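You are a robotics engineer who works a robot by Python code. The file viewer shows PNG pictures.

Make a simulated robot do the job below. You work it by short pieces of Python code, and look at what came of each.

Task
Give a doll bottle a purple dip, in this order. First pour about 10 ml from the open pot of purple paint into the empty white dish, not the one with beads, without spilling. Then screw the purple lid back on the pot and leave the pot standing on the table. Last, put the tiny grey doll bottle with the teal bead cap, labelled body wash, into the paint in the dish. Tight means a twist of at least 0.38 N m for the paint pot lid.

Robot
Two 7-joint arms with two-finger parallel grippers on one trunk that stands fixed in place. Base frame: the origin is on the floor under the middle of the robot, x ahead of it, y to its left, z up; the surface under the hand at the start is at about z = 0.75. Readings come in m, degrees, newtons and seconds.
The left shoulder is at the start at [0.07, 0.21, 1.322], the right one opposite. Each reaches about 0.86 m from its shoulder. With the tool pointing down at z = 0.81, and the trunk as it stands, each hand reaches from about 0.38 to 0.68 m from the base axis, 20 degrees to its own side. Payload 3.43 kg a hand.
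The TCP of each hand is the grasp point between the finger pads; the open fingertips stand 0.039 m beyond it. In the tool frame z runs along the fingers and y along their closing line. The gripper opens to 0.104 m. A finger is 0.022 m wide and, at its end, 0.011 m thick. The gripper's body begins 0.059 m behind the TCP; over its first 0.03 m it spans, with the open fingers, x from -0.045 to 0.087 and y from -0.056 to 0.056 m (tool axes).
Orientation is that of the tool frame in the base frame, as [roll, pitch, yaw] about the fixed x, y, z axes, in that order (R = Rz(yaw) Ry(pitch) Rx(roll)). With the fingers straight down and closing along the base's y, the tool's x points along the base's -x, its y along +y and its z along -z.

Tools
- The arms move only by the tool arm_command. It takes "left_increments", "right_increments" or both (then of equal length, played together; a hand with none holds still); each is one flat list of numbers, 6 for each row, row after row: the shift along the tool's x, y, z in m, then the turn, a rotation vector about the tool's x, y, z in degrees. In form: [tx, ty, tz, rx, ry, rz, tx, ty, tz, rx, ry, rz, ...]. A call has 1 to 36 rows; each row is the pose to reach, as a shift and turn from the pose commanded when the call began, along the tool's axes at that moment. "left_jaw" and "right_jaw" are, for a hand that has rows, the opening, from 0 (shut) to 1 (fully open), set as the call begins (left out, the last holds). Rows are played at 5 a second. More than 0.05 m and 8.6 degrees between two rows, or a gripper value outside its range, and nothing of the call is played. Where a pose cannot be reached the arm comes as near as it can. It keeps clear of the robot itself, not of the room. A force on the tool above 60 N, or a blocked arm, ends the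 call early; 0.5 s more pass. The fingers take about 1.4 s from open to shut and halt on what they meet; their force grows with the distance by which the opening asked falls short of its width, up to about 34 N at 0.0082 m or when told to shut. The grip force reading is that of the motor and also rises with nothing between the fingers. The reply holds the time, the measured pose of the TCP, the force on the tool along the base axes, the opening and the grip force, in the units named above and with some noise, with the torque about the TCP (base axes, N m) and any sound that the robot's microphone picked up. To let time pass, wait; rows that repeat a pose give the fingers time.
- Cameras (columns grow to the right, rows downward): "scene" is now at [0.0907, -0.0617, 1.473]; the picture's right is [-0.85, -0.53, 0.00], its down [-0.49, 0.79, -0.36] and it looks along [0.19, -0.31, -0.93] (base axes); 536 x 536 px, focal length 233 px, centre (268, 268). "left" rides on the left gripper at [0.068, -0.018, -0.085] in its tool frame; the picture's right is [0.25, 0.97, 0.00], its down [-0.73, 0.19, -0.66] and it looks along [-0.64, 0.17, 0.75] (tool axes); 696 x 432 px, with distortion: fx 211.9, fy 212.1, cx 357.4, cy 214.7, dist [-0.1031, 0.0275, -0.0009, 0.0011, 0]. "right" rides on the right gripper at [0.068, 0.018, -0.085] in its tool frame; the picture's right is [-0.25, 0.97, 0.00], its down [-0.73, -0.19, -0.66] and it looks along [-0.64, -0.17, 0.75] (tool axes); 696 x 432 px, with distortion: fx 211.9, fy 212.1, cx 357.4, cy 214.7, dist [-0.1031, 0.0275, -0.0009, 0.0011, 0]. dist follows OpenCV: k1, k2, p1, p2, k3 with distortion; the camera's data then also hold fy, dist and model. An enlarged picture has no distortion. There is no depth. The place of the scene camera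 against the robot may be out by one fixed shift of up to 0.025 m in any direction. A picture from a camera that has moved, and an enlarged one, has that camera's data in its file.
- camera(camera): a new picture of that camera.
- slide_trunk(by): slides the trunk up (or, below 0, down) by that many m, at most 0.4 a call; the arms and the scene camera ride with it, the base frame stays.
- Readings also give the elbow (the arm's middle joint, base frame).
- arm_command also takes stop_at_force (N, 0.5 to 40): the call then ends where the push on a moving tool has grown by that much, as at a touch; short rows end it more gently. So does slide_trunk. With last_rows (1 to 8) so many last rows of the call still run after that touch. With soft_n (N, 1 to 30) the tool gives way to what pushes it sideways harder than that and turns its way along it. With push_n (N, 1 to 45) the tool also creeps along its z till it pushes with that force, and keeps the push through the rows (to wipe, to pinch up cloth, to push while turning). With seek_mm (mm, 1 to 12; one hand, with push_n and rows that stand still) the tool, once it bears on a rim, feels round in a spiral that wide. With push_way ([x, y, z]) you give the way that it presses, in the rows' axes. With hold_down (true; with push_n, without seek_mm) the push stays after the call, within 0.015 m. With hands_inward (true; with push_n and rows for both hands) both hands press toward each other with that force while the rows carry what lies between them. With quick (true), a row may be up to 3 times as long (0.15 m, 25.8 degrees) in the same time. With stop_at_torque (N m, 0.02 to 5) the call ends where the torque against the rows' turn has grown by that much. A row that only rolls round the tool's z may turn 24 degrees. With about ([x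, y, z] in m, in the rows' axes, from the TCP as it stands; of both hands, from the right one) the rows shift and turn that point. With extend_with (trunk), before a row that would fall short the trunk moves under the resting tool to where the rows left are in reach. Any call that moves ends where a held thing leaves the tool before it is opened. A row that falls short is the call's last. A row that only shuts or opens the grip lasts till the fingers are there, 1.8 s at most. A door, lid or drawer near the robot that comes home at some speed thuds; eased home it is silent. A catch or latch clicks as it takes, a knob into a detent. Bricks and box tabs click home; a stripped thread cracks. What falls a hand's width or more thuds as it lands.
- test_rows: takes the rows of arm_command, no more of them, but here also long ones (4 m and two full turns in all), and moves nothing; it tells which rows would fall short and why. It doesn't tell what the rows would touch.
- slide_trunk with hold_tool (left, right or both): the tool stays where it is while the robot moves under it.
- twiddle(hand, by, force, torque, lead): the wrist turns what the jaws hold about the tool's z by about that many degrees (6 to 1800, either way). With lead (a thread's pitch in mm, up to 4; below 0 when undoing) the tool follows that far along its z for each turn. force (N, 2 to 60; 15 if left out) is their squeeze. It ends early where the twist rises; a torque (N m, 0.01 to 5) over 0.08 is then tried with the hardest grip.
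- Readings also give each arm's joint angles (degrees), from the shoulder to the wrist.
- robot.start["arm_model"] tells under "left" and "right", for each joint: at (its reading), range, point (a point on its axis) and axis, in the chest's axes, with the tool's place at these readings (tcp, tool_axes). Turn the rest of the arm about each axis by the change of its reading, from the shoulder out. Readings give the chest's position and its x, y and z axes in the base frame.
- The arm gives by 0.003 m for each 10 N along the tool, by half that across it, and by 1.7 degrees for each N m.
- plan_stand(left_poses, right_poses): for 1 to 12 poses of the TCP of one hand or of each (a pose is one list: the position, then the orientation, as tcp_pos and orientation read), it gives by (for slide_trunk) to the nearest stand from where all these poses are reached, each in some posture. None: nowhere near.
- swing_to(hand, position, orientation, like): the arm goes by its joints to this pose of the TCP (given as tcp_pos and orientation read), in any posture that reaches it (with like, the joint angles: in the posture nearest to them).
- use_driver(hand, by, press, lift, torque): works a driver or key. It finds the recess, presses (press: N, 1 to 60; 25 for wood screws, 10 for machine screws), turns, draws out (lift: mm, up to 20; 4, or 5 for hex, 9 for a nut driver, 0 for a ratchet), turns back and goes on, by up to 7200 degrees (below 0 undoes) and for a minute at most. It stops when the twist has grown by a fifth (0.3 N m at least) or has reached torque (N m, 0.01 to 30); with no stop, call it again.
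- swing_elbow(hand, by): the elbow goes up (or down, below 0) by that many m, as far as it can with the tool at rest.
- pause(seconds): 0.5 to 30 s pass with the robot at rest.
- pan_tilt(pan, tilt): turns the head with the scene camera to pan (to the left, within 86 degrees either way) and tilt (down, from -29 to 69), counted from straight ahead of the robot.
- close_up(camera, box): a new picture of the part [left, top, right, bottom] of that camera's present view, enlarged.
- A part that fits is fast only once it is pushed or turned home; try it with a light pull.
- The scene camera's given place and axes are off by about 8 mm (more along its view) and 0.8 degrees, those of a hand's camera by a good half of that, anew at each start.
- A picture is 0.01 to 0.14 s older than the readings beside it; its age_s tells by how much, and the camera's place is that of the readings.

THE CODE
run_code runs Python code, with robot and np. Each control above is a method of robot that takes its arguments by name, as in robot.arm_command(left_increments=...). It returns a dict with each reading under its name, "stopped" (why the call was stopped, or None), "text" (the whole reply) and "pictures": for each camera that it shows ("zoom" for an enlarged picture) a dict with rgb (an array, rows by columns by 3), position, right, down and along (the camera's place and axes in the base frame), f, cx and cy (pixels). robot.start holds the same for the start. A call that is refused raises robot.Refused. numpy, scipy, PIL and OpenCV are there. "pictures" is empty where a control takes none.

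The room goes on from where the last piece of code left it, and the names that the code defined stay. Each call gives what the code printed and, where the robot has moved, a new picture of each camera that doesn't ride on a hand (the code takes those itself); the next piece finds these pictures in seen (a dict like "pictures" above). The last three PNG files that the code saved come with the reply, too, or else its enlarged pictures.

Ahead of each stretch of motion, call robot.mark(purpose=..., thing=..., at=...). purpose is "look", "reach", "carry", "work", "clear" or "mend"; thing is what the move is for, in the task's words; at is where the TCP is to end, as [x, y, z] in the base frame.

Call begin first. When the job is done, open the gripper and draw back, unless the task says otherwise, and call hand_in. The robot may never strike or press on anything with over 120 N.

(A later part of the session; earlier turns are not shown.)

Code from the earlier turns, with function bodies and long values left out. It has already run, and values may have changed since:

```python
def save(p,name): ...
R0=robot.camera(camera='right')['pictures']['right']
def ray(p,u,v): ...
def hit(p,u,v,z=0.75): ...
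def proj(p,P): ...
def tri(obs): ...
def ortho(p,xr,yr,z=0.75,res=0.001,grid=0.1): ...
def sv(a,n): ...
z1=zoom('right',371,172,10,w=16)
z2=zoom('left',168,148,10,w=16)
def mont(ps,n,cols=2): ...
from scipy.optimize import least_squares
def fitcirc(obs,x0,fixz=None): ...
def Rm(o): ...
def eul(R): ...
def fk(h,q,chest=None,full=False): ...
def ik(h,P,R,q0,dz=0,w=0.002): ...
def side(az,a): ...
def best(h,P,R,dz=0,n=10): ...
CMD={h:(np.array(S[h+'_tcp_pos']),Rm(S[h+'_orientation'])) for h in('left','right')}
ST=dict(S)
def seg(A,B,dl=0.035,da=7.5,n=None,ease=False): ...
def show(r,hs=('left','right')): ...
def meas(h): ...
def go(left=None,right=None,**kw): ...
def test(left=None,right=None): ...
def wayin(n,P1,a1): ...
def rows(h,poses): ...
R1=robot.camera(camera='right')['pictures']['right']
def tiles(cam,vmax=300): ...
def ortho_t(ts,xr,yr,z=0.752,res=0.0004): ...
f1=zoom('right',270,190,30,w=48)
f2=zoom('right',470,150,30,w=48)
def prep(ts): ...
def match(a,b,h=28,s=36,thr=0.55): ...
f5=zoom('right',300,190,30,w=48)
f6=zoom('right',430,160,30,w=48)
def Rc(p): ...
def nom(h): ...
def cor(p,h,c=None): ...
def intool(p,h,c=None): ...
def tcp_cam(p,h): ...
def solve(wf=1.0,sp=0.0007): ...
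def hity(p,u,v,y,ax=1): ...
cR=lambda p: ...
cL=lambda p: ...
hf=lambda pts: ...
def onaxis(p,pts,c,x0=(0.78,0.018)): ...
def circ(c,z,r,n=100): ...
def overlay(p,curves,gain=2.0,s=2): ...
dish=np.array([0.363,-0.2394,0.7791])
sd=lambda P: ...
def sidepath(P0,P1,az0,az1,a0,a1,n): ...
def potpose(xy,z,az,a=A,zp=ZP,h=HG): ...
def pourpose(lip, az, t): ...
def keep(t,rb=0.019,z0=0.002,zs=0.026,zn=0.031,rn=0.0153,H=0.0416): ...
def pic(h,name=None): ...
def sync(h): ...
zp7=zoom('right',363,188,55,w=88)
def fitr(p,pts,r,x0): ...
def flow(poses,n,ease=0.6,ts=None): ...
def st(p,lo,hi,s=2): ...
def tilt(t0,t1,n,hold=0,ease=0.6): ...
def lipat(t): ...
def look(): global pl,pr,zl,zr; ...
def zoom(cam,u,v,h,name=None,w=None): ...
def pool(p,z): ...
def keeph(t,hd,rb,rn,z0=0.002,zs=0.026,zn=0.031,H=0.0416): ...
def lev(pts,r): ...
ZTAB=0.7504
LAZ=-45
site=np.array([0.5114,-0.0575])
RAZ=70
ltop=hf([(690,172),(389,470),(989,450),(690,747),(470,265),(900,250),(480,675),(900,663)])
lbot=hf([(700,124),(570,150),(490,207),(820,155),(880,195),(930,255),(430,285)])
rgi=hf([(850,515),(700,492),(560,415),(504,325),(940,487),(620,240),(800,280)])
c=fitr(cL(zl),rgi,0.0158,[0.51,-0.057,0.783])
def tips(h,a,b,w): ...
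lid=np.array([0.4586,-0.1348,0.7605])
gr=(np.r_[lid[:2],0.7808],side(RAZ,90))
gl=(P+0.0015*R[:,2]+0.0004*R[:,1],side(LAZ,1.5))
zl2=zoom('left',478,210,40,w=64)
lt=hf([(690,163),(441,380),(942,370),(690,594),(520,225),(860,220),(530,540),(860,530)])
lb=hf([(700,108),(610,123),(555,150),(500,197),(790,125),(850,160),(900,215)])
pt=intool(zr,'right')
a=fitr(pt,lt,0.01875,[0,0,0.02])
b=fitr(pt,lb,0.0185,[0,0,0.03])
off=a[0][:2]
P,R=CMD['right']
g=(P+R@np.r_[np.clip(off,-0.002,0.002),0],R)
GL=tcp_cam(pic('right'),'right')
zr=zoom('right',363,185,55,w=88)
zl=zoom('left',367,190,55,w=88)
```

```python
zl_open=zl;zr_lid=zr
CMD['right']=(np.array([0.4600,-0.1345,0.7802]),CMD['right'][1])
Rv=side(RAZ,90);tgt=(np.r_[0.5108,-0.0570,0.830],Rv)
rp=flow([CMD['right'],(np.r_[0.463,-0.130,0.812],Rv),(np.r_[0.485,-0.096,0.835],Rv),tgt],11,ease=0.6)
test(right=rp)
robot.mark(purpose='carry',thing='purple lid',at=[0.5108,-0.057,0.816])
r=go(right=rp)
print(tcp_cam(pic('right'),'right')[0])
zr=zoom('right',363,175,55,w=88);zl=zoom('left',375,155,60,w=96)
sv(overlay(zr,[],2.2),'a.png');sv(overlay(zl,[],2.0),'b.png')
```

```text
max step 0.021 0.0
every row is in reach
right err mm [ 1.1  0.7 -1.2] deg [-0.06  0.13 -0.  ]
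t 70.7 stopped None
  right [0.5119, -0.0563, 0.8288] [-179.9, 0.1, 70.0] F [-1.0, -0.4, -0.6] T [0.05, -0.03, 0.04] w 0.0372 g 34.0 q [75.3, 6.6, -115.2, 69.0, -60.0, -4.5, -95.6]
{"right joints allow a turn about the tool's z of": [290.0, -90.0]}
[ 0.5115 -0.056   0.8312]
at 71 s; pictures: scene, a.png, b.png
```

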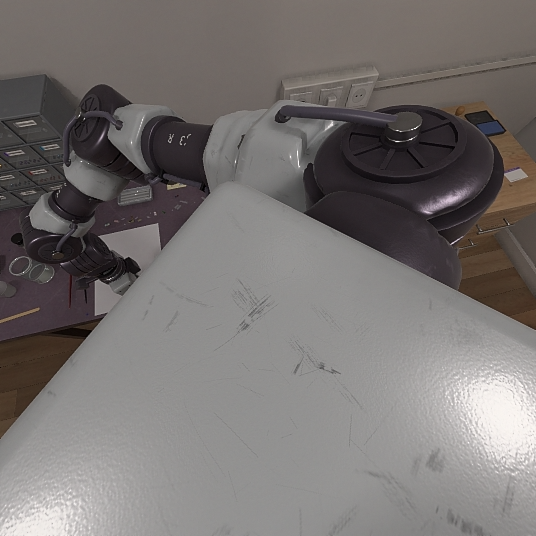

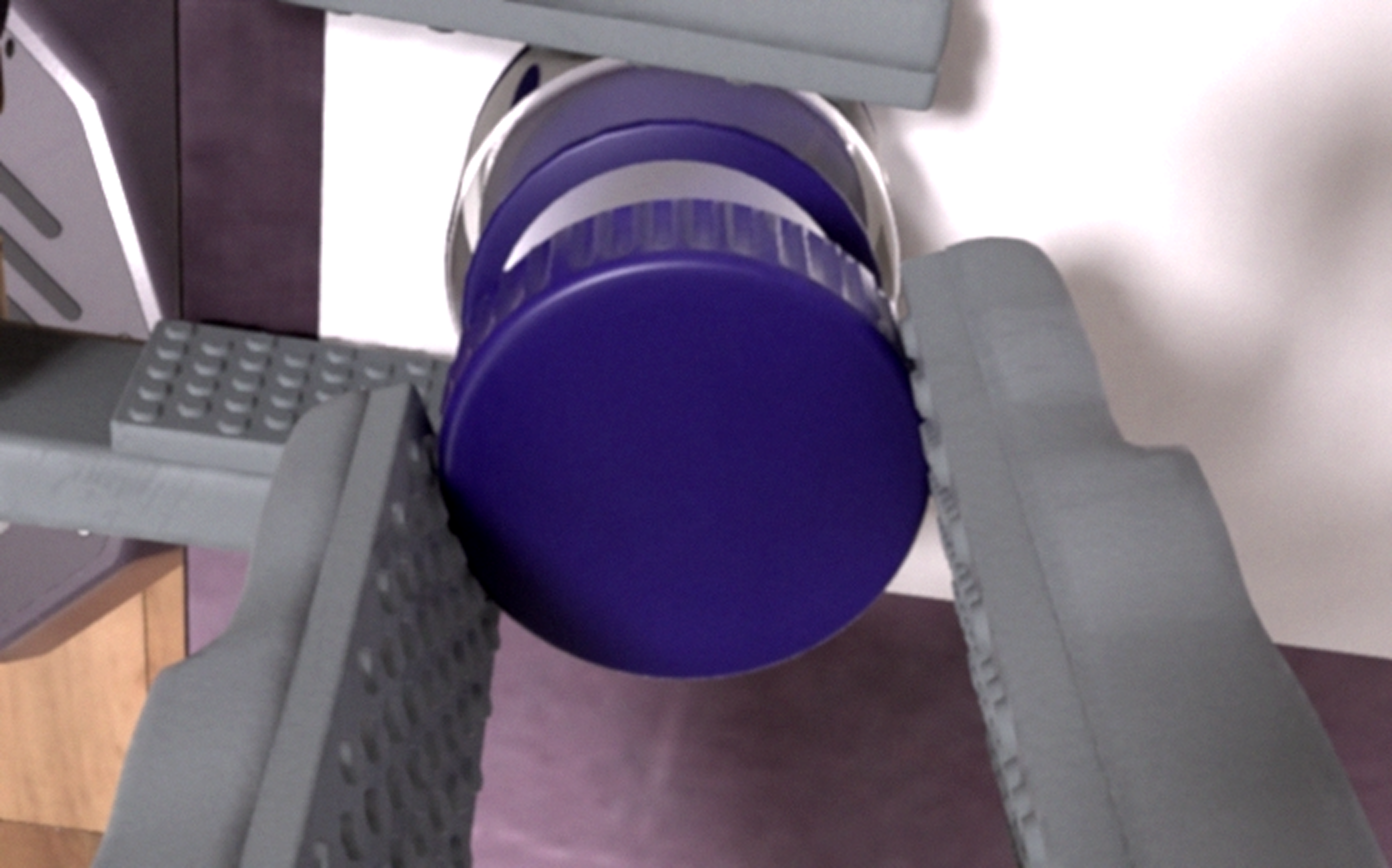

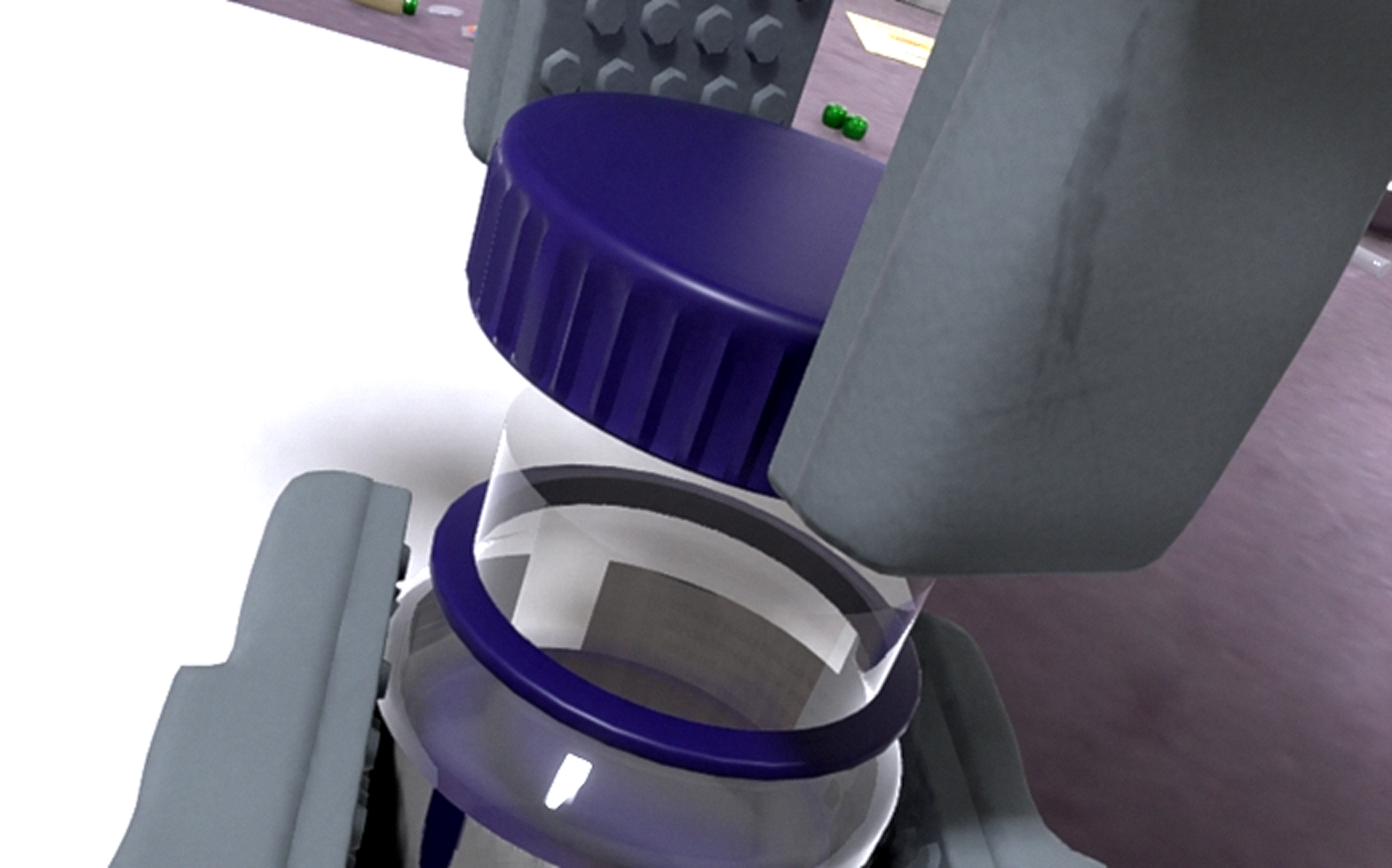

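```python
def fitxy(p,pts,r,z):
    s=least_squares(lambda x:[np.linalg.norm(hit(p,u,v,z)[:2]-x)-r for u,v in pts],site);return s.x,np.std(s.fun)
pr_,pl_=cR(zr),cL(zl)
Rring=hf([(675,160),(600,175),(540,216),(505,268),(750,177),(810,220)])
Rringo=hf([(675,123),(580,143),(500,207),(466,290),(770,145),(840,200),(877,270)])
Rlid=hf([(685,253),(440,460),(931,460),(685,678),(530,625),(850,625),(520,310),(850,307)])
Lring=hf([(780,732),(660,712),(540,651),(475,550),(860,708),(600,476),(750,516),(850,583)])
Llidb=hf([(467,280),(490,343),(550,397),(640,450),(765,495)])
Llidt=hf([(590,93),(520,112),(499,150),(700,104),(800,130),(880,161)])
res={}
for n,p,pts,r_,z in(('Rring',pr_,Rring,0.0158,0.783),('Rringo',pr_,Rringo,0.0186,0.782),('Rlid',pr_,Rlid,0.01875,0.81),('Lring',pl_,Lring,0.0158,0.783),('Llidb',pl_,Llidb,0.0187,0.80),('Llidt',pl_,Llidt,0.018,0.81)):
    res[n]=fitr(p,pts,r_,np.r_[site,z]);print(n,res[n])
s=least_squares(lambda x:[np.linalg.norm(hit(pl_,u,v,x[2])[:2]-x[:2])-0.0187 for u,v in Llidb]+[np.linalg.norm(hit(pl_,u,v,x[3])[:2]-x[:2])-0.0185 for u,v in Llidt],np.r_[site,0.8,0.81]);print(s.x,np.std(s.fun))
N=[];bb=[]
for p,a,b in((pr_,res['Rring'][0],res['Rlid'][0]),(pl_,res['Lring'][0],s.x)):
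    d=a[:2]-p['position'][:2];n=np.array([-d[1],d[0]])/np.linalg.norm(d);N.append(n);bb.append(n@(a[:2]-b[:2]))
shift=np.linalg.solve(N,bb);print(bb,shift)
```

```text
Rring (array([ 0.5102, -0.0564,  0.7836]), np.float64(2.937165341690695e-05))
Rringo (array([ 0.5102, -0.0563,  0.7831]), np.float64(3.860467405919777e-05))
Rlid (array([ 0.5114, -0.0565,  0.8092]), np.float64(0.0001645702824192933))
Lring (array([ 0.5115, -0.0561,  0.7835]), np.float64(0.00011071372171481684))
Llidb (array([ 0.5127, -0.0552,  0.8013]), np.float64(3.9055812459968244e-05))
Llidt (array([ 0.5074, -0.0487,  0.8128]), np.float64(0.000222216842042678))
[ 0.5098 -0.052   0.8033  0.8117] 0.0002055337823190625
[np.float64(-0.0010684182678765092), np.float64(-0.0007275392561593402)] [-0.0011  0.0003]
at 71 s; pictures: none, as the robot has not moved
```

```python
P,R=CMD['right'];P=P+[-0.0011,0.0001,0]
ps=[(P-[0,0,z],R) for z in(0.003,0.006,0.008,0.0095,0.011,0.012,0.013,0.014,0.015,0.016,0.017,0.018,0.019)]
r=go(right=ps,stop_at_force=4)
print(tcp_cam(pic('right'),'right')[0])
zr=zoom('right',363,175,55,w=88);zl=zoom('left',375,155,60,w=96)
sv(overlay(zr,[],2.2),'a.png');sv(overlay(zl,[],2.0),'b.png')
```

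```text
right err mm [0.1 0.5 6.9] deg [-0.06  0.13 -0.  ]
CMD reset
t 73.0 stopped stopped in row 9 (right hand): the force on the tool changed by as much as was asked; the commanded pose now lies on the row's line, as far along as the tool got
  right [0.5098, -0.0564, 0.8179] [-179.9, 0.1, 70.0] F [-0.9, 0.2, -0.1] T [0.0, 0.0, -0.04] w 0.0372 g 33.4 q [74.0, 6.2, -115.8, 67.4, -58.9, -4.7, -96.4]
{"right joints allow a turn about the tool's z of": [290.0, -90.0], 'stopped in row 9 (right hand)': "the force on the tool changed by as much as was asked; the commanded pose now lies on the row's line, as far along as the tool got"}
[ 0.5091 -0.0563  0.8182]
at 73 s; pictures: scene, a.png, b.png
```

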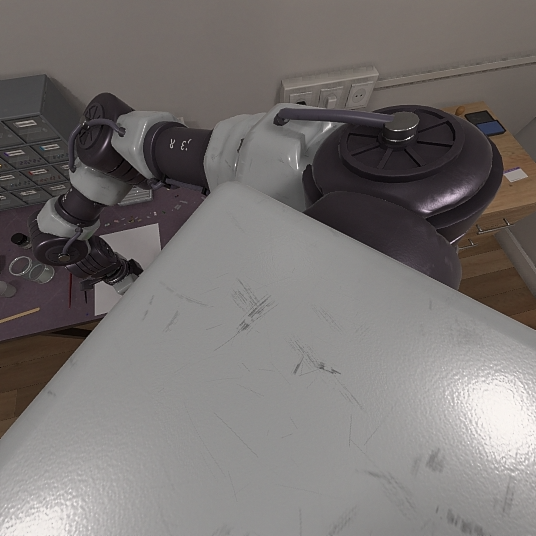

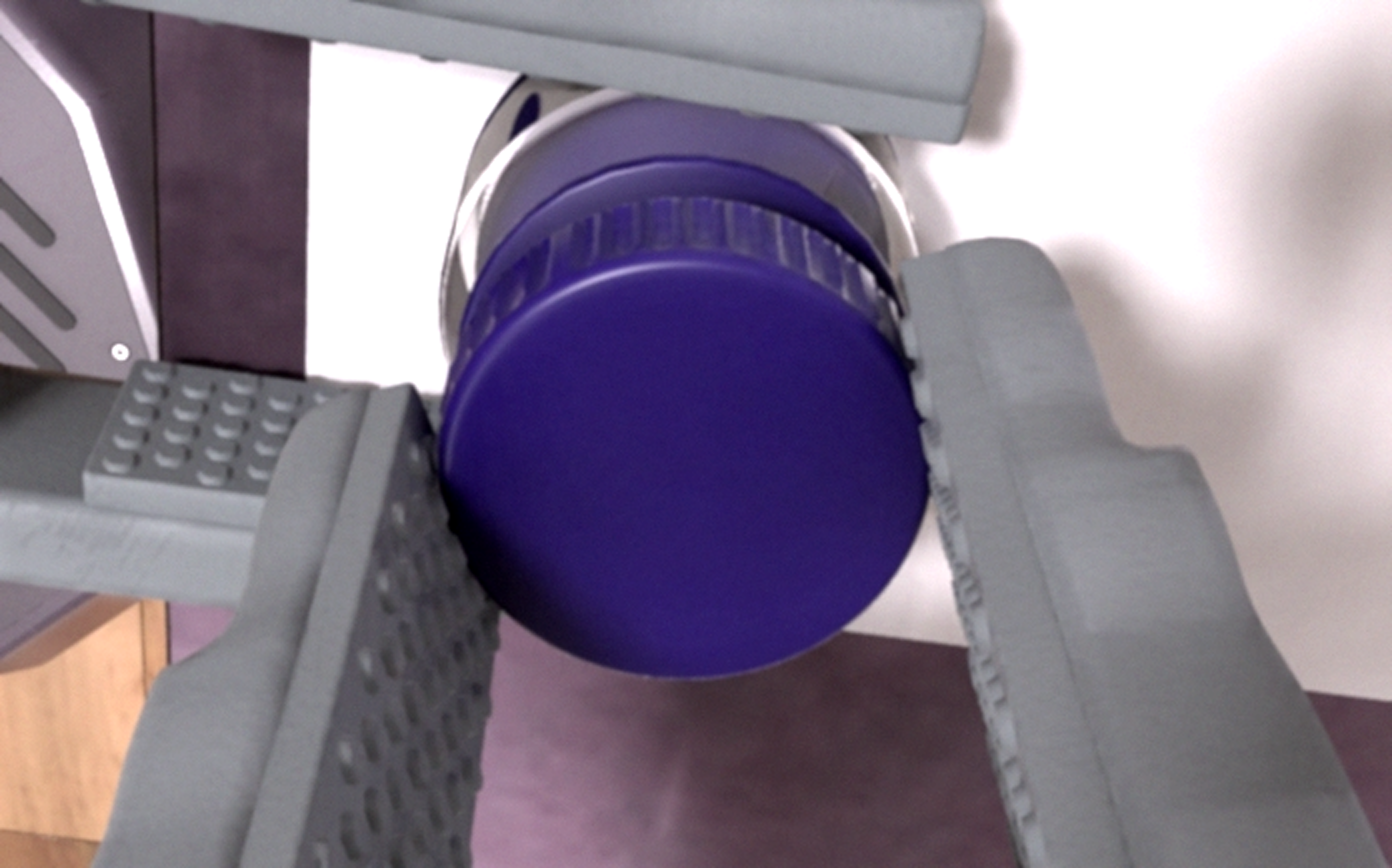

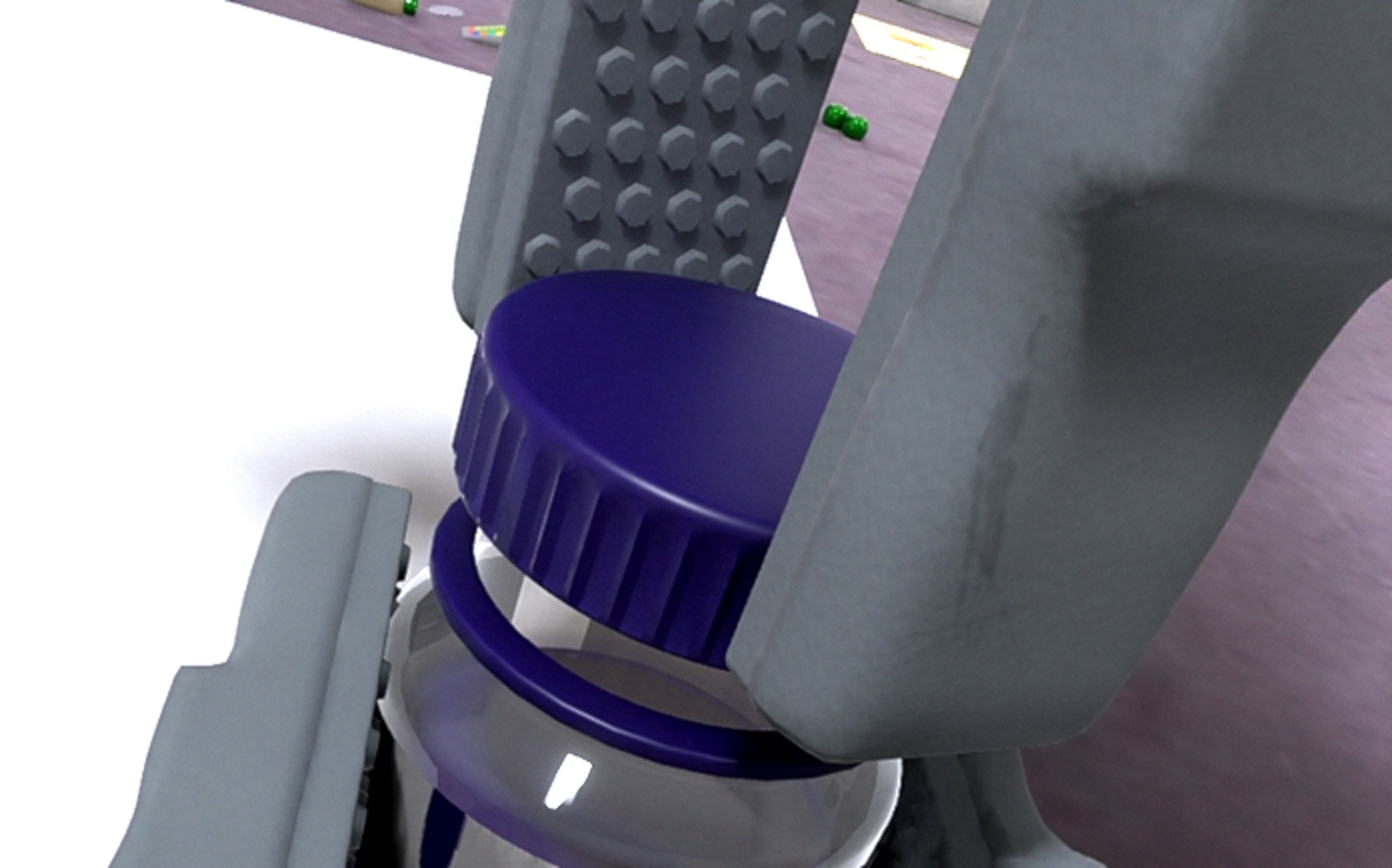

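```python
pr_,pl_=cR(zr),cL(zl)
Rringo=hf([(685,158),(590,179),(510,238),(475,292),(780,179),(850,230),(890,285)])
Llidb=hf([(453,452),(476,521),(540,583),(630,636),(720,667)])
for n,p,pts,r_,z in(('Rringo',pr_,Rringo,0.0186,0.782),('Rlid',pr_,Rlid,0.01875,0.81),('Lring',pl_,Lring,0.0158,0.783),('Llidb',pl_,Llidb,0.0187,0.80)):
    res[n]=fitr(p,pts,r_,np.r_[site,z]);print(n,res[n])
N=[];bb=[]
for p,a,b in((pr_,res['Rringo'][0],res['Rlid'][0]),(pl_,res['Lring'][0],res['Llidb'][0])):
    d=a[:2]-p['position'][:2];n=np.array([-d[1],d[0]])/np.linalg.norm(d);N.append(n);bb.append(n@(a[:2]-b[:2]))
shift=np.linalg.solve(N,bb);print(bb,shift)
def spin(angs,**kw):
    inc=[]
    for a in angs: inc+=[0,0,0,0,0,float(a)]
    r=robot.arm_command(right_increments=inc,**kw);ST.update(r);CMD['right']=meas('right');show(r);return r
angs=list(np.cumsum([8,13]+[15]*11+[11]+[9]*7))
print(angs[-1],robot.test_rows(right_increments=[x for a in angs for x in(0,0,0,0,0,float(a))])['text'])
if np.linalg.norm(shift)<0.0012:
    robot.mark(purpose='work',thing='screw the purple lid on the pot',at=[0.51,-0.0564,0.813])
    r=spin(angs,push_n=5,stop_at_torque=0.4)
    zr=zoom('right',363,175,55,w=88);zl=zoom('left',375,155,60,w=96)
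    sv(overlay(zr,[],2.2),'a.png');sv(overlay(zl,[],2.0),'b.png')
```

```text
Rringo (array([ 0.5089, -0.0564,  0.7795]), np.float64(8.481978116083043e-05))
Rlid (array([ 0.5089, -0.0567,  0.7961]), np.float64(0.00015828283996755923))
Lring (array([ 0.5115, -0.0563,  0.7835]), np.float64(0.00011374129526810931))
Llidb (array([0.4723, 0.0089, 0.8369]), np.float64(3.2316391915660754e-15))
[np.float64(-0.0002106310174074358), np.float64(-0.0006778287635031687)] [-0.0005 -0.0004]
260 every row is in reach
t 78.5 stopped stopped in row 21 (right hand): the torque grew by the amount asked; the commanded pose is now the measured one
  left [0.5026, -0.0498, 0.7659] [-178.7, -88.6, -47.1] F [-0.4, -0.7, 2.4] T [0.0, -0.02, 0.05] w 0.0407 g 33.4 q [21.2, 1.7, -80.3, 30.0, 39.1, 35.6, -129.0]
  right [0.5101, -0.0565, 0.8142] [-179.9, 0.2, 172.0] F [1.6, 1.0, 2.6] T [0.01, -0.08, -0.05] w 0.0372 g 34.2 q [49.0, 6.3, -55.3, 55.8, -84.4, -48.7, 131.8]
{"right joints allow a turn about the tool's z of": [40.0, -350.0], 'stopped in row 21 (right hand)': 'the torque grew by the amount asked; the commanded pose is now the measured one'}
at 79 s; pictures: scene, a.png, b.png
```

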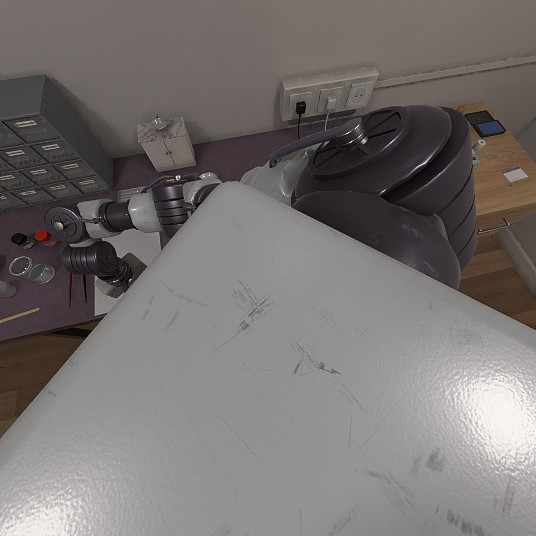

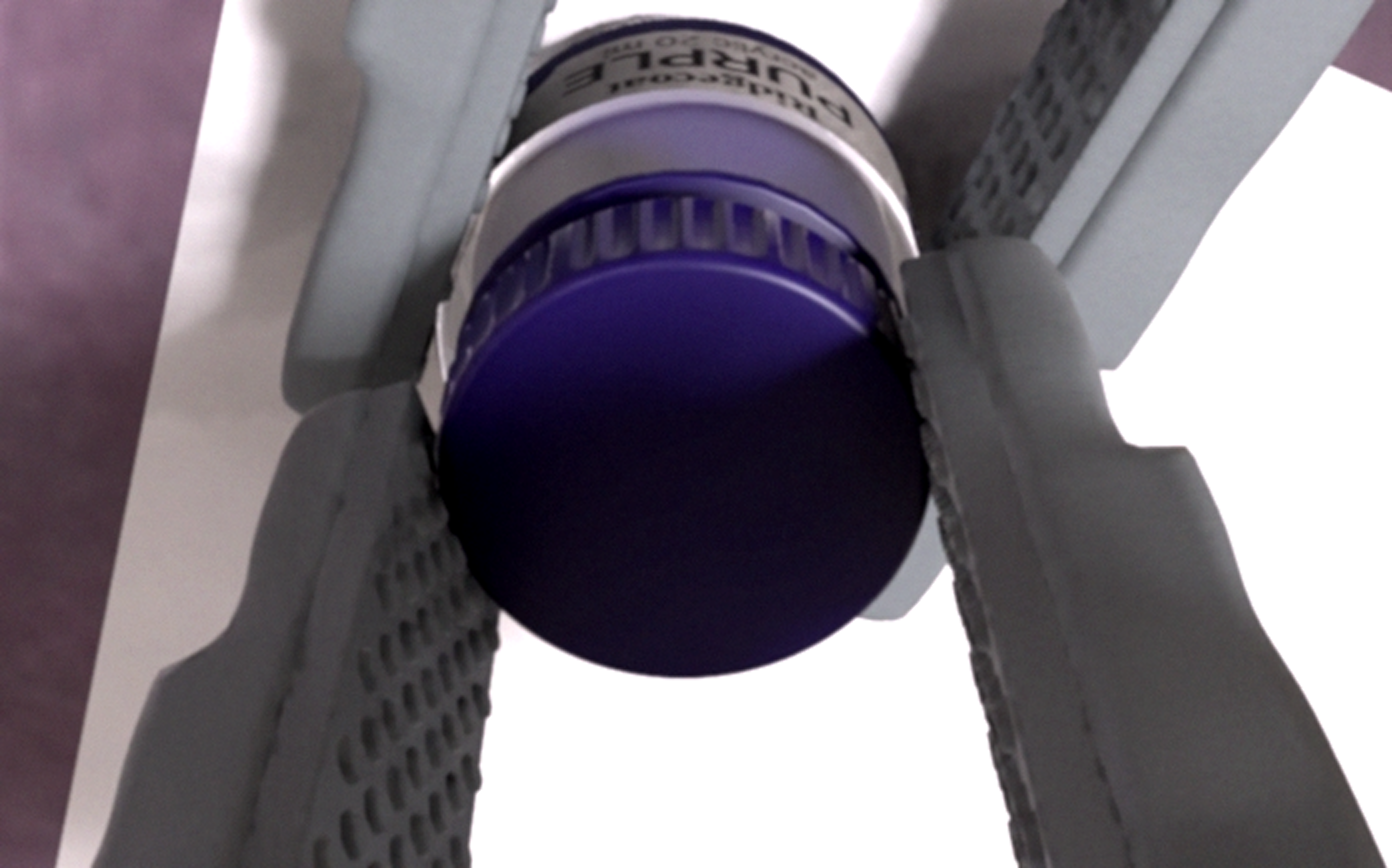

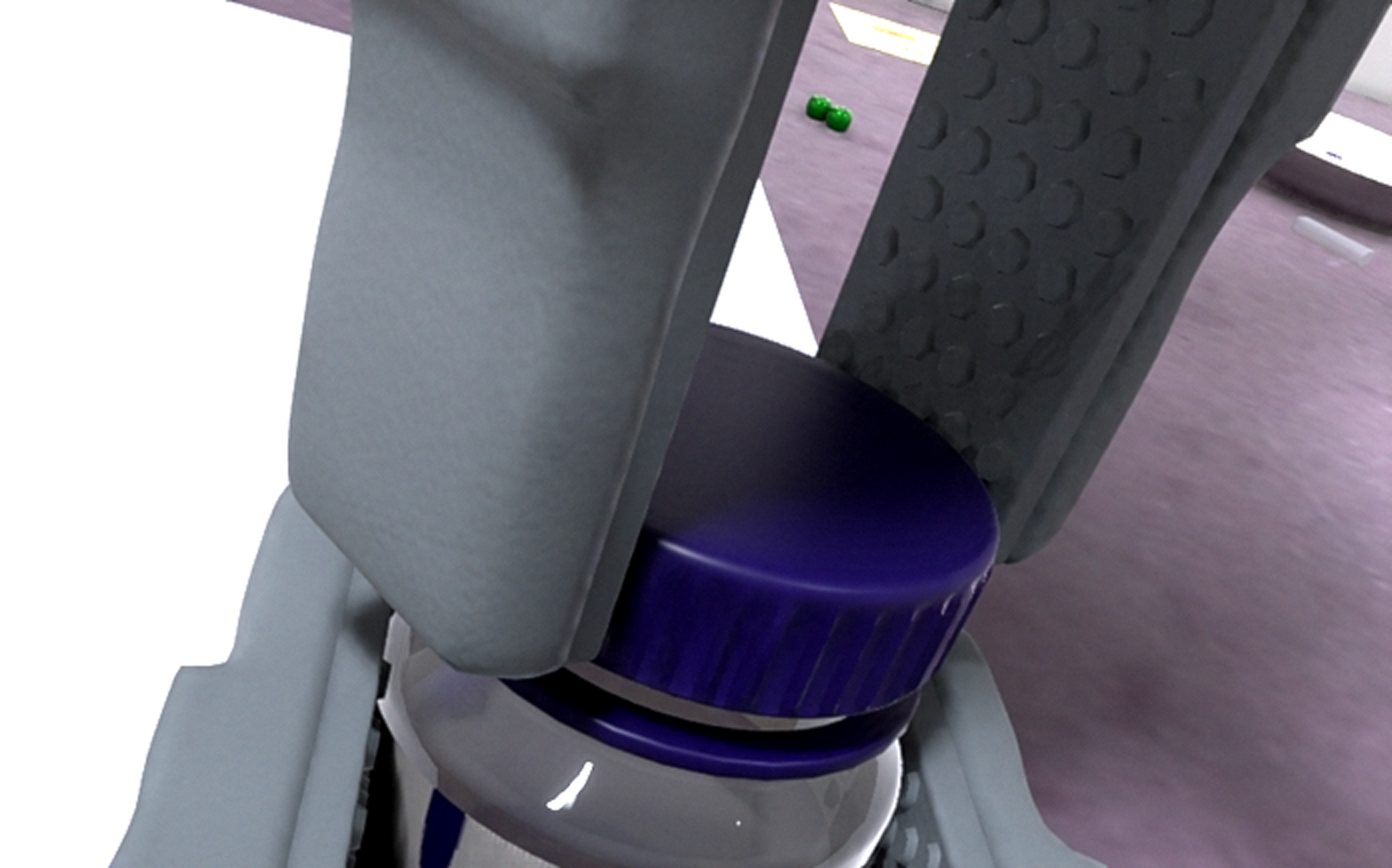

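```python
a=pic('right');b=pic('left');c=zoom('scene',115,275,35)
mont([a,b],'a.png');save(c,'b.png')
print(r['text'])
pl_=cL(zl)
c0=fitr(pl_,Lring,0.0158,np.r_[site,0.783])[0];print(c0)
print('lid bottom over ring',[round(least_squares(lambda z:np.linalg.norm(hit(pl_,u,v,z[0])[:2]-c0[:2])-0.0186,[0.785]).x[0]-c0[2],4) for u,v in hf([(600,667),(680,699),(750,712),(820,716),(880,707)])])
```

```text
a.png tile 696 432
clock: 78.5
left_tcp_pos: [0.5026, -0.0498, 0.7659]
left_orientation: [-178.7, -88.6, -47.1]
left_contact_force: [-0.4, -0.7, 2.4]
left_ft_torque: [0.0, -0.02, 0.05]
left_gripper_width: 0.0407
left_grip_force: 33.4
left_joint angles: [21.2, 1.7, -80.3, 30.0, 39.1, 35.6, -129.0]
left_elbow: [0.2072, 0.1886, 0.9942]
right_tcp_pos: [0.5101, -0.0565, 0.8142]
right_orientation: [-179.9, 0.2, 172.0]
right_contact_force: [1.6, 1.0, 2.6]
right_ft_torque: [0.01, -0.08, -0.05]
right_gripper_width: 0.0372
right_grip_force: 34.2
right_joint angles: [49.0, 6.3, -55.3, 55.8, -84.4, -48.7, 131.8]
right_elbow: [0.3494, -0.2224, 1.103]
right joints allow a turn about the tool's z of: [40.0, -350.0]
trunk travel left (down, up): [-0.818, 0.122]
chest position: [0.0055, -0.0004, 1.3226]
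chest axes: [[1.0, 0.0, -0.0034], [0.0, 1.0, 0.0001], [0.0034, -0.0001, 1.0]]
head pan, tilt: [-58.2, 68.8]
stopped in row 21 (right hand): the torque grew by the amount asked; the commanded pose is now the measured one
[ 0.509  -0.0569  0.7836]
lid bottom over ring [np.float64(0.0034), np.float64(0.0033), np.float64(0.0035), np.float64(0.0036), np.float64(0.0035)]
at 79 s; pictures: a.png, b.png
```

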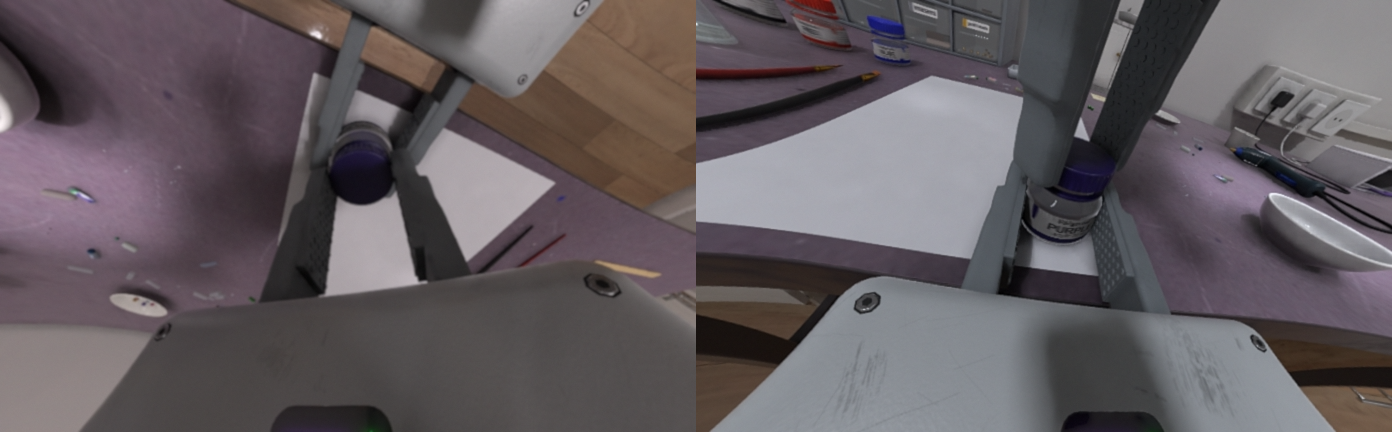

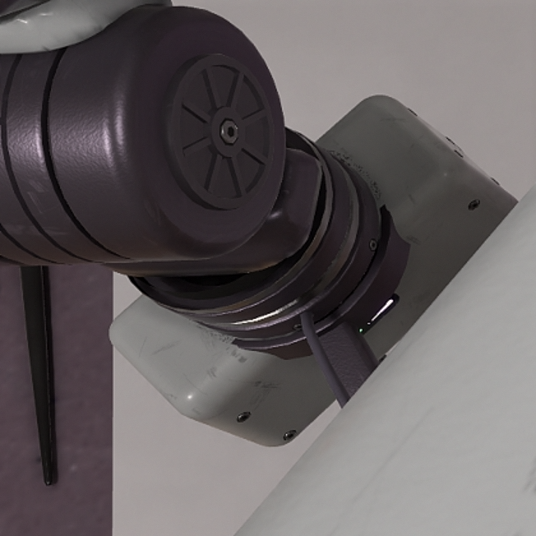

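```python
zoom('left',165,35,35,'a.png',w=56)
r=spin([1,2,3,4,4],stop_at_torque=0.6)
zl=zoom('left',375,155,60,w=96);sv(overlay(zl,[],2.0),'b.png')
```

```text
t 80.2 stopped None
  left [0.5027, -0.0501, 0.7659] [178.4, -88.3, -45.0] F [1.7, -0.9, 2.1] T [0.02, 0.08, -0.51] w 0.0407 g 34.0 q [21.6, 1.9, -80.6, 29.8, 38.4, 36.3, -128.8]
  right [0.5103, -0.0568, 0.8141] [-179.9, -0.1, 169.4] F [-1.6, 1.0, 1.3] T [-0.04, 0.04, 0.51] w 0.0372 g 34.2 q [51.2, 7.1, -61.2, 56.4, -82.9, -43.7, 136.9]
{"right joints allow a turn about the tool's z of": [30.0, -350.0]}
at 80 s; pictures: scene, a.png, b.png
```

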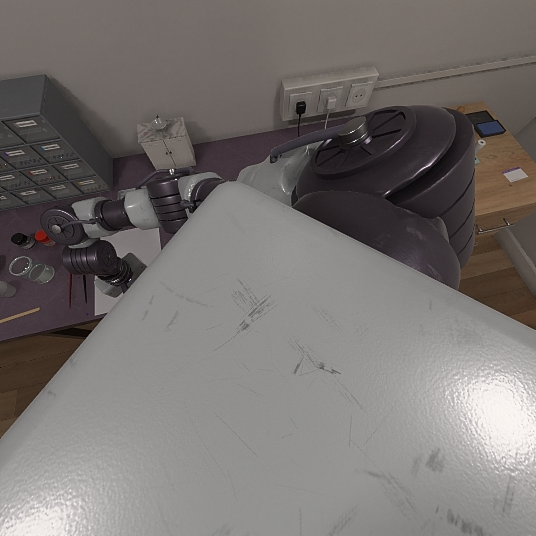

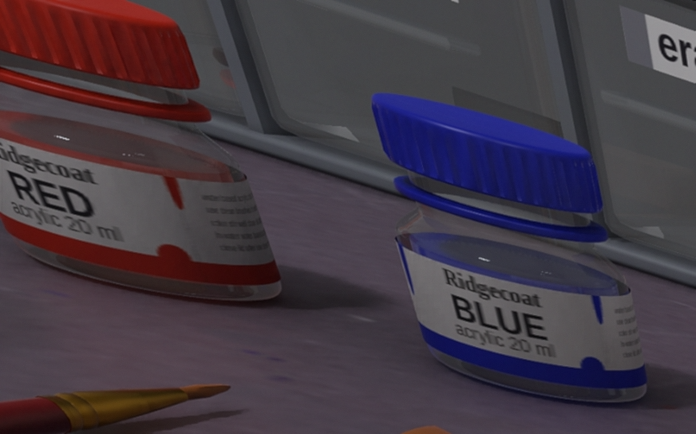

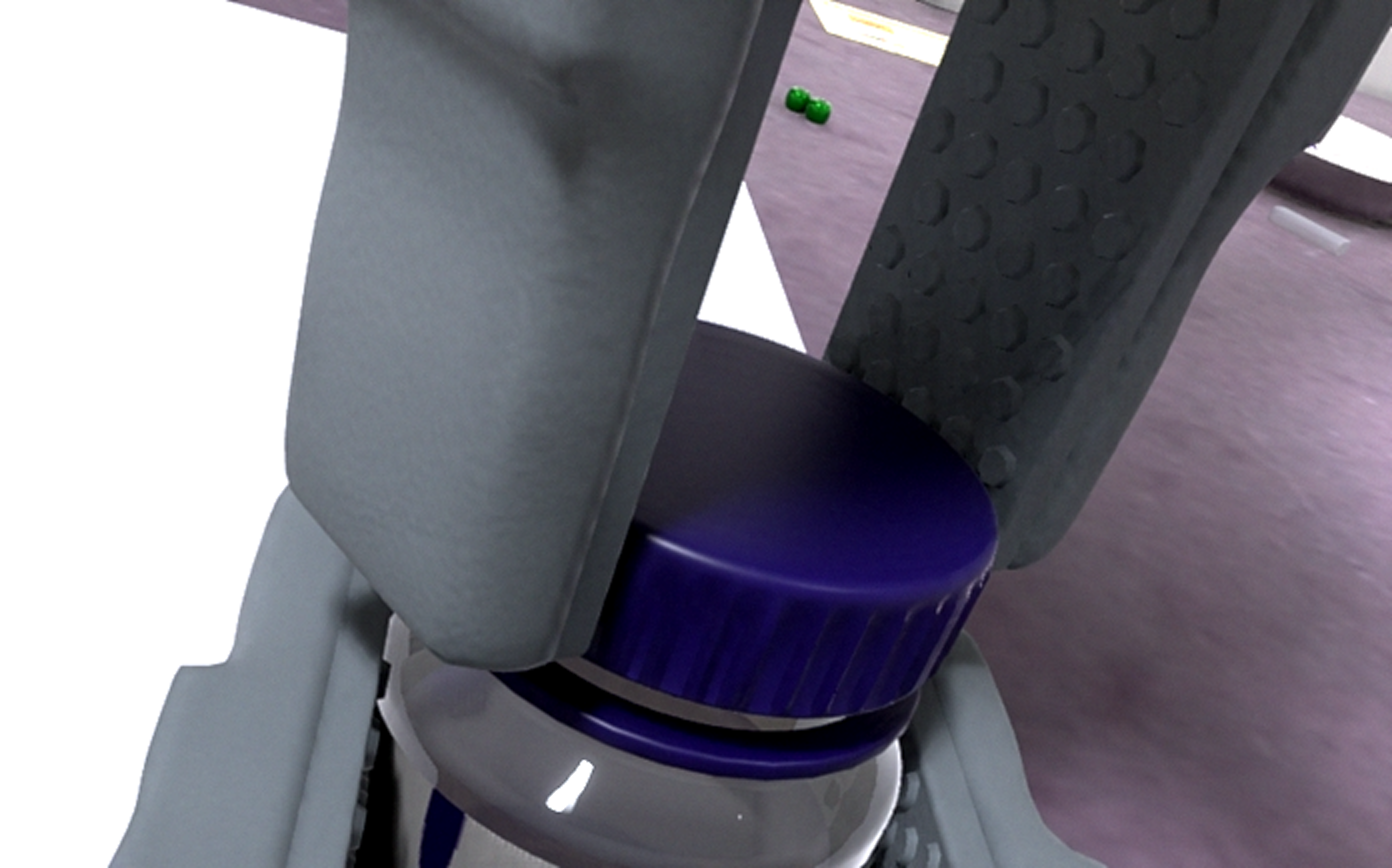

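```python
zt_site=0.8141
Pr=np.array([0.5103,-0.0568,0.8138]);Rr=side(168.5,90);CMD['right']=(Pr,Rr)
Pl,Rl=meas('left');Rl=side(-45.8,1.5);CMD['left']=(Pl,Rl)
home=np.array([0.228,-0.416])
rp=[(Pr,Rr)]*3+flow([(Pr,Rr),(Pr+[-0.012,-0.014,0.04],Rr),(np.r_[dish[:2],0.878],Rr),(np.r_[home+[0.02,0.025],0.855],Rr),(np.r_[home,zt_site+0.005],Rr)],20,ease=0.6,ts=[0,2.5,9,15.5,18])
lp=[(Pl,Rl)]*2+flow([(Pl,Rl),(Pl-0.11*Rl[:,2]+[0,0,0.03],Rl)],10)
test(left=lp,right=rp+[(np.r_[home,zt_site-0.002],Rr),(np.r_[home,0.86],Rr)]+[(np.array([0.228+0.27*t,-0.417,0.86-0.03*t]),side(168.5+142*t,90)) for t in(0.33,0.66,1)]+[(np.array([0.498,-0.417,0.772]),side(311,90)),(np.array([0.498,-0.417,0.83]),side(311,90)),(np.r_[dish[:2],0.83],side(311,90)),(np.r_[dish[:2],0.785],side(311,90))])
```

```text
max step 0.056 0.0
max step 0.018 0.0
every row is in reach
at 80 s; pictures: scene
```

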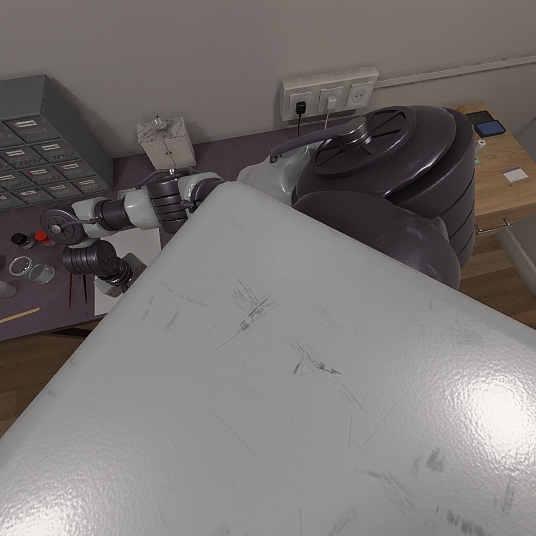

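```python
rp=[(Pr,Rr)]*3+flow([(Pr,Rr),(Pr+[-0.008,-0.012,0.04],Rr),(np.r_[dish[:2],0.878],Rr),(np.r_[home+[0.02,0.025],0.855],Rr),(np.r_[home,zt_site+0.005],Rr)],25,ease=0.5,ts=[0,2.2,9,15.5,18])
robot.mark(purpose='carry',thing='closed pot of purple paint',at=[0.228,-0.416,0.814])
r=go(left=lp,right=rp,left_jaw=0.65)
R7=pic('right');zr=zoom('right',363,165,55,w=88);mont([R7,zr],'a.png');print(tcp_cam(R7,'right')[0])
```

```text
max step 0.041 0.0
left err mm [-0.1 -0.2  1.2] deg [0.17 0.25 0.3 ]
right err mm [-2.9  1.1  0.6] deg [-0.02 -0.1  -0.  ]
t 87.4 stopped None
  left [0.4259, 0.0285, 0.8] [178.1, -88.2, -43.6] F [0.0, -0.4, 0.6] T [0.0, 0.02, 0.05] w 0.0681 g 0.0 q [17.9, 25.6, -92.2, 67.9, 47.1, 20.8, -133.7]
  right [0.2251, -0.4149, 0.8197] [180.0, 0.1, 168.5] F [-0.2, -0.6, -0.2] T [0.01, -0.01, -0.02] w 0.0372 g 33.8 q [47.5, 79.8, -104.3, 116.5, -38.6, -28.6, 125.3]
{"left joints allow a turn about the tool's z of": [60.0, -360.0], "right joints allow a turn about the tool's z of": [40.0, -300.0]}
a.png tile 696 434
[ 0.2254 -0.4155  0.8215]
at 87 s; pictures: scene, a.png
```

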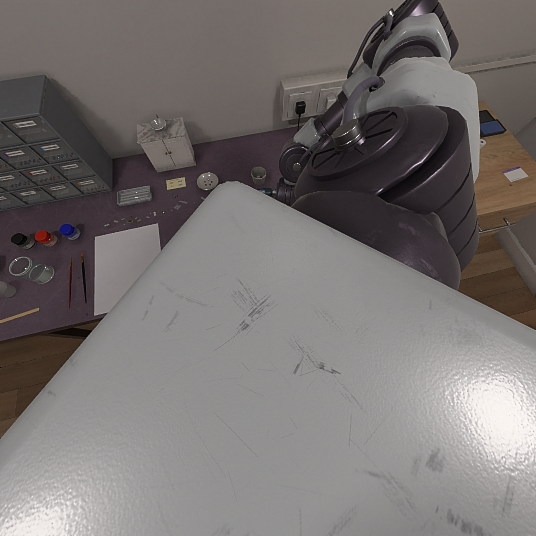

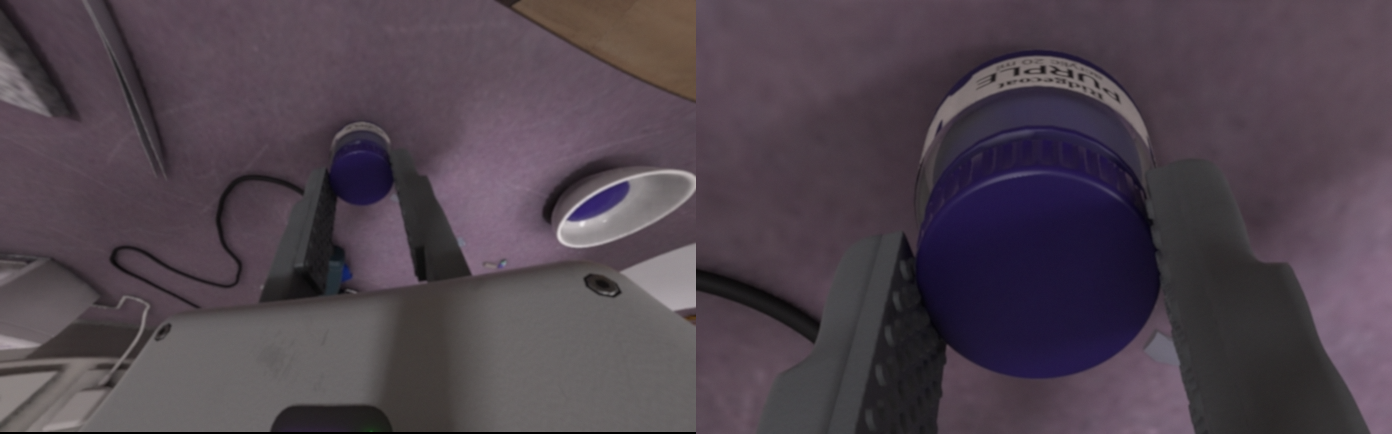

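```python
P,R=CMD['right']
r=go(right=[(P-[0,0,z],R) for z in(0.002,0.004,0.005,0.0058,0.0066,0.0074,0.0082,0.009,0.01)],stop_at_force=2.5)
bead=tri([(cR(z1),347,204),(cL(z2),1072-696,204)]);bot=tri([(cR(z1),297,268),(cL(z2),1015-696,240)]);print(bead,bot)
a=hit(cR(z1),347,204,0.754);b=hit(cR(z1),295,270,0.754);print(a,b,np.degrees(np.arctan2(*(b-a)[1::-1])))
print('cup',hit(cR(R1),610,40,ZTAB),'bead dish',hit(cR(R0),351,217,0.76))
```

```text
right err mm [-2.7  1.8  5.1] deg [-0.02 -0.1  -0.  ]
CMD reset
t 89.0 stopped stopped in row 5 (right hand): the force on the tool changed by as much as was asked; the commanded pose now lies on the row's line, as far along as the tool got
  right [0.2253, -0.4142, 0.8142] [180.0, 0.1, 168.5] F [0.1, 0.1, -1.0] T [0.0, 0.01, 0.01] w 0.0372 g 34.3 q [46.8, 79.1, -104.4, 115.5, -37.7, -28.5, 124.9]
{"right joints allow a turn about the tool's z of": [40.0, -300.0], 'stopped in row 5 (right hand)': "the force on the tool changed by as much as was asked; the commanded pose now lies on the row's line, as far along as the tool got"}
(array([ 0.4958, -0.4142,  0.7522]), [np.float64(0.000792849039082196), np.float64(0.0007928490390821104)]) (array([ 0.5054, -0.4253,  0.7518]), [np.float64(0.0003049200352689674), np.float64(0.0003049200352690454)])
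[ 0.4939 -0.4141  0.754 ] [ 0.504  -0.4255  0.754 ] -48.3127996488214
cup [ 0.4484 -0.606   0.7504] bead dish [ 0.6039 -0.4898  0.76  ]
at 89 s; pictures: scene
```

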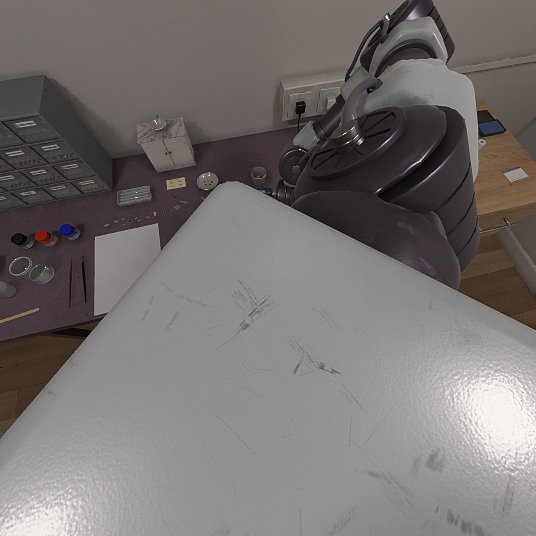

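```python
P,R=CMD['right'];B=np.array([0.500,-0.4205]);BAZ=311.5
way=[(P,R),(P+[0.002,0,0.03],side(174,90)),(np.array([0.31,-0.417,0.855]),side(220,90)),(np.array([0.42,-0.419,0.848]),side(275,90)),(np.r_[B,0.812],side(BAZ,90))]
rp=[(P,R)]*2+flow(way,24,ease=0.3,ts=[0,2.2,9,17,22.5])
test(right=rp)
robot.mark(purpose='reach',thing='grey doll bottle with the teal bead cap',at=[0.5,-0.4205,0.774])
r=go(right=rp,right_jaw=0.48)
R8=pic('right','a.png');print(tcp_cam(R8,'right')[0])
u,v=proj(cR(R8),np.r_[B,0.754]);zb1=zoom('right',u,v,20,w=32);sv(overlay(zb1,[],1.6),'b.png')
```

```text
max step 0.017 8.4
every row is in reach
right err mm [ 0.7 -2.7  0.8] deg [0.01 0.14 0.  ]
t 95.0 stopped None
  right [0.5007, -0.4232, 0.8128] [179.9, 0.1, -48.5] F [-0.9, 0.1, -0.4] T [-0.02, 0.05, 0.0] w 0.0501 g 0.1 q [69.1, 46.3, -107.5, 62.3, -54.4, 1.5, -22.7]
{"right joints allow a turn about the tool's z of": [220.0, -170.0]}
[ 0.5012 -0.4217  0.8139]
at 95 s; pictures: scene, a.png, b.png
```

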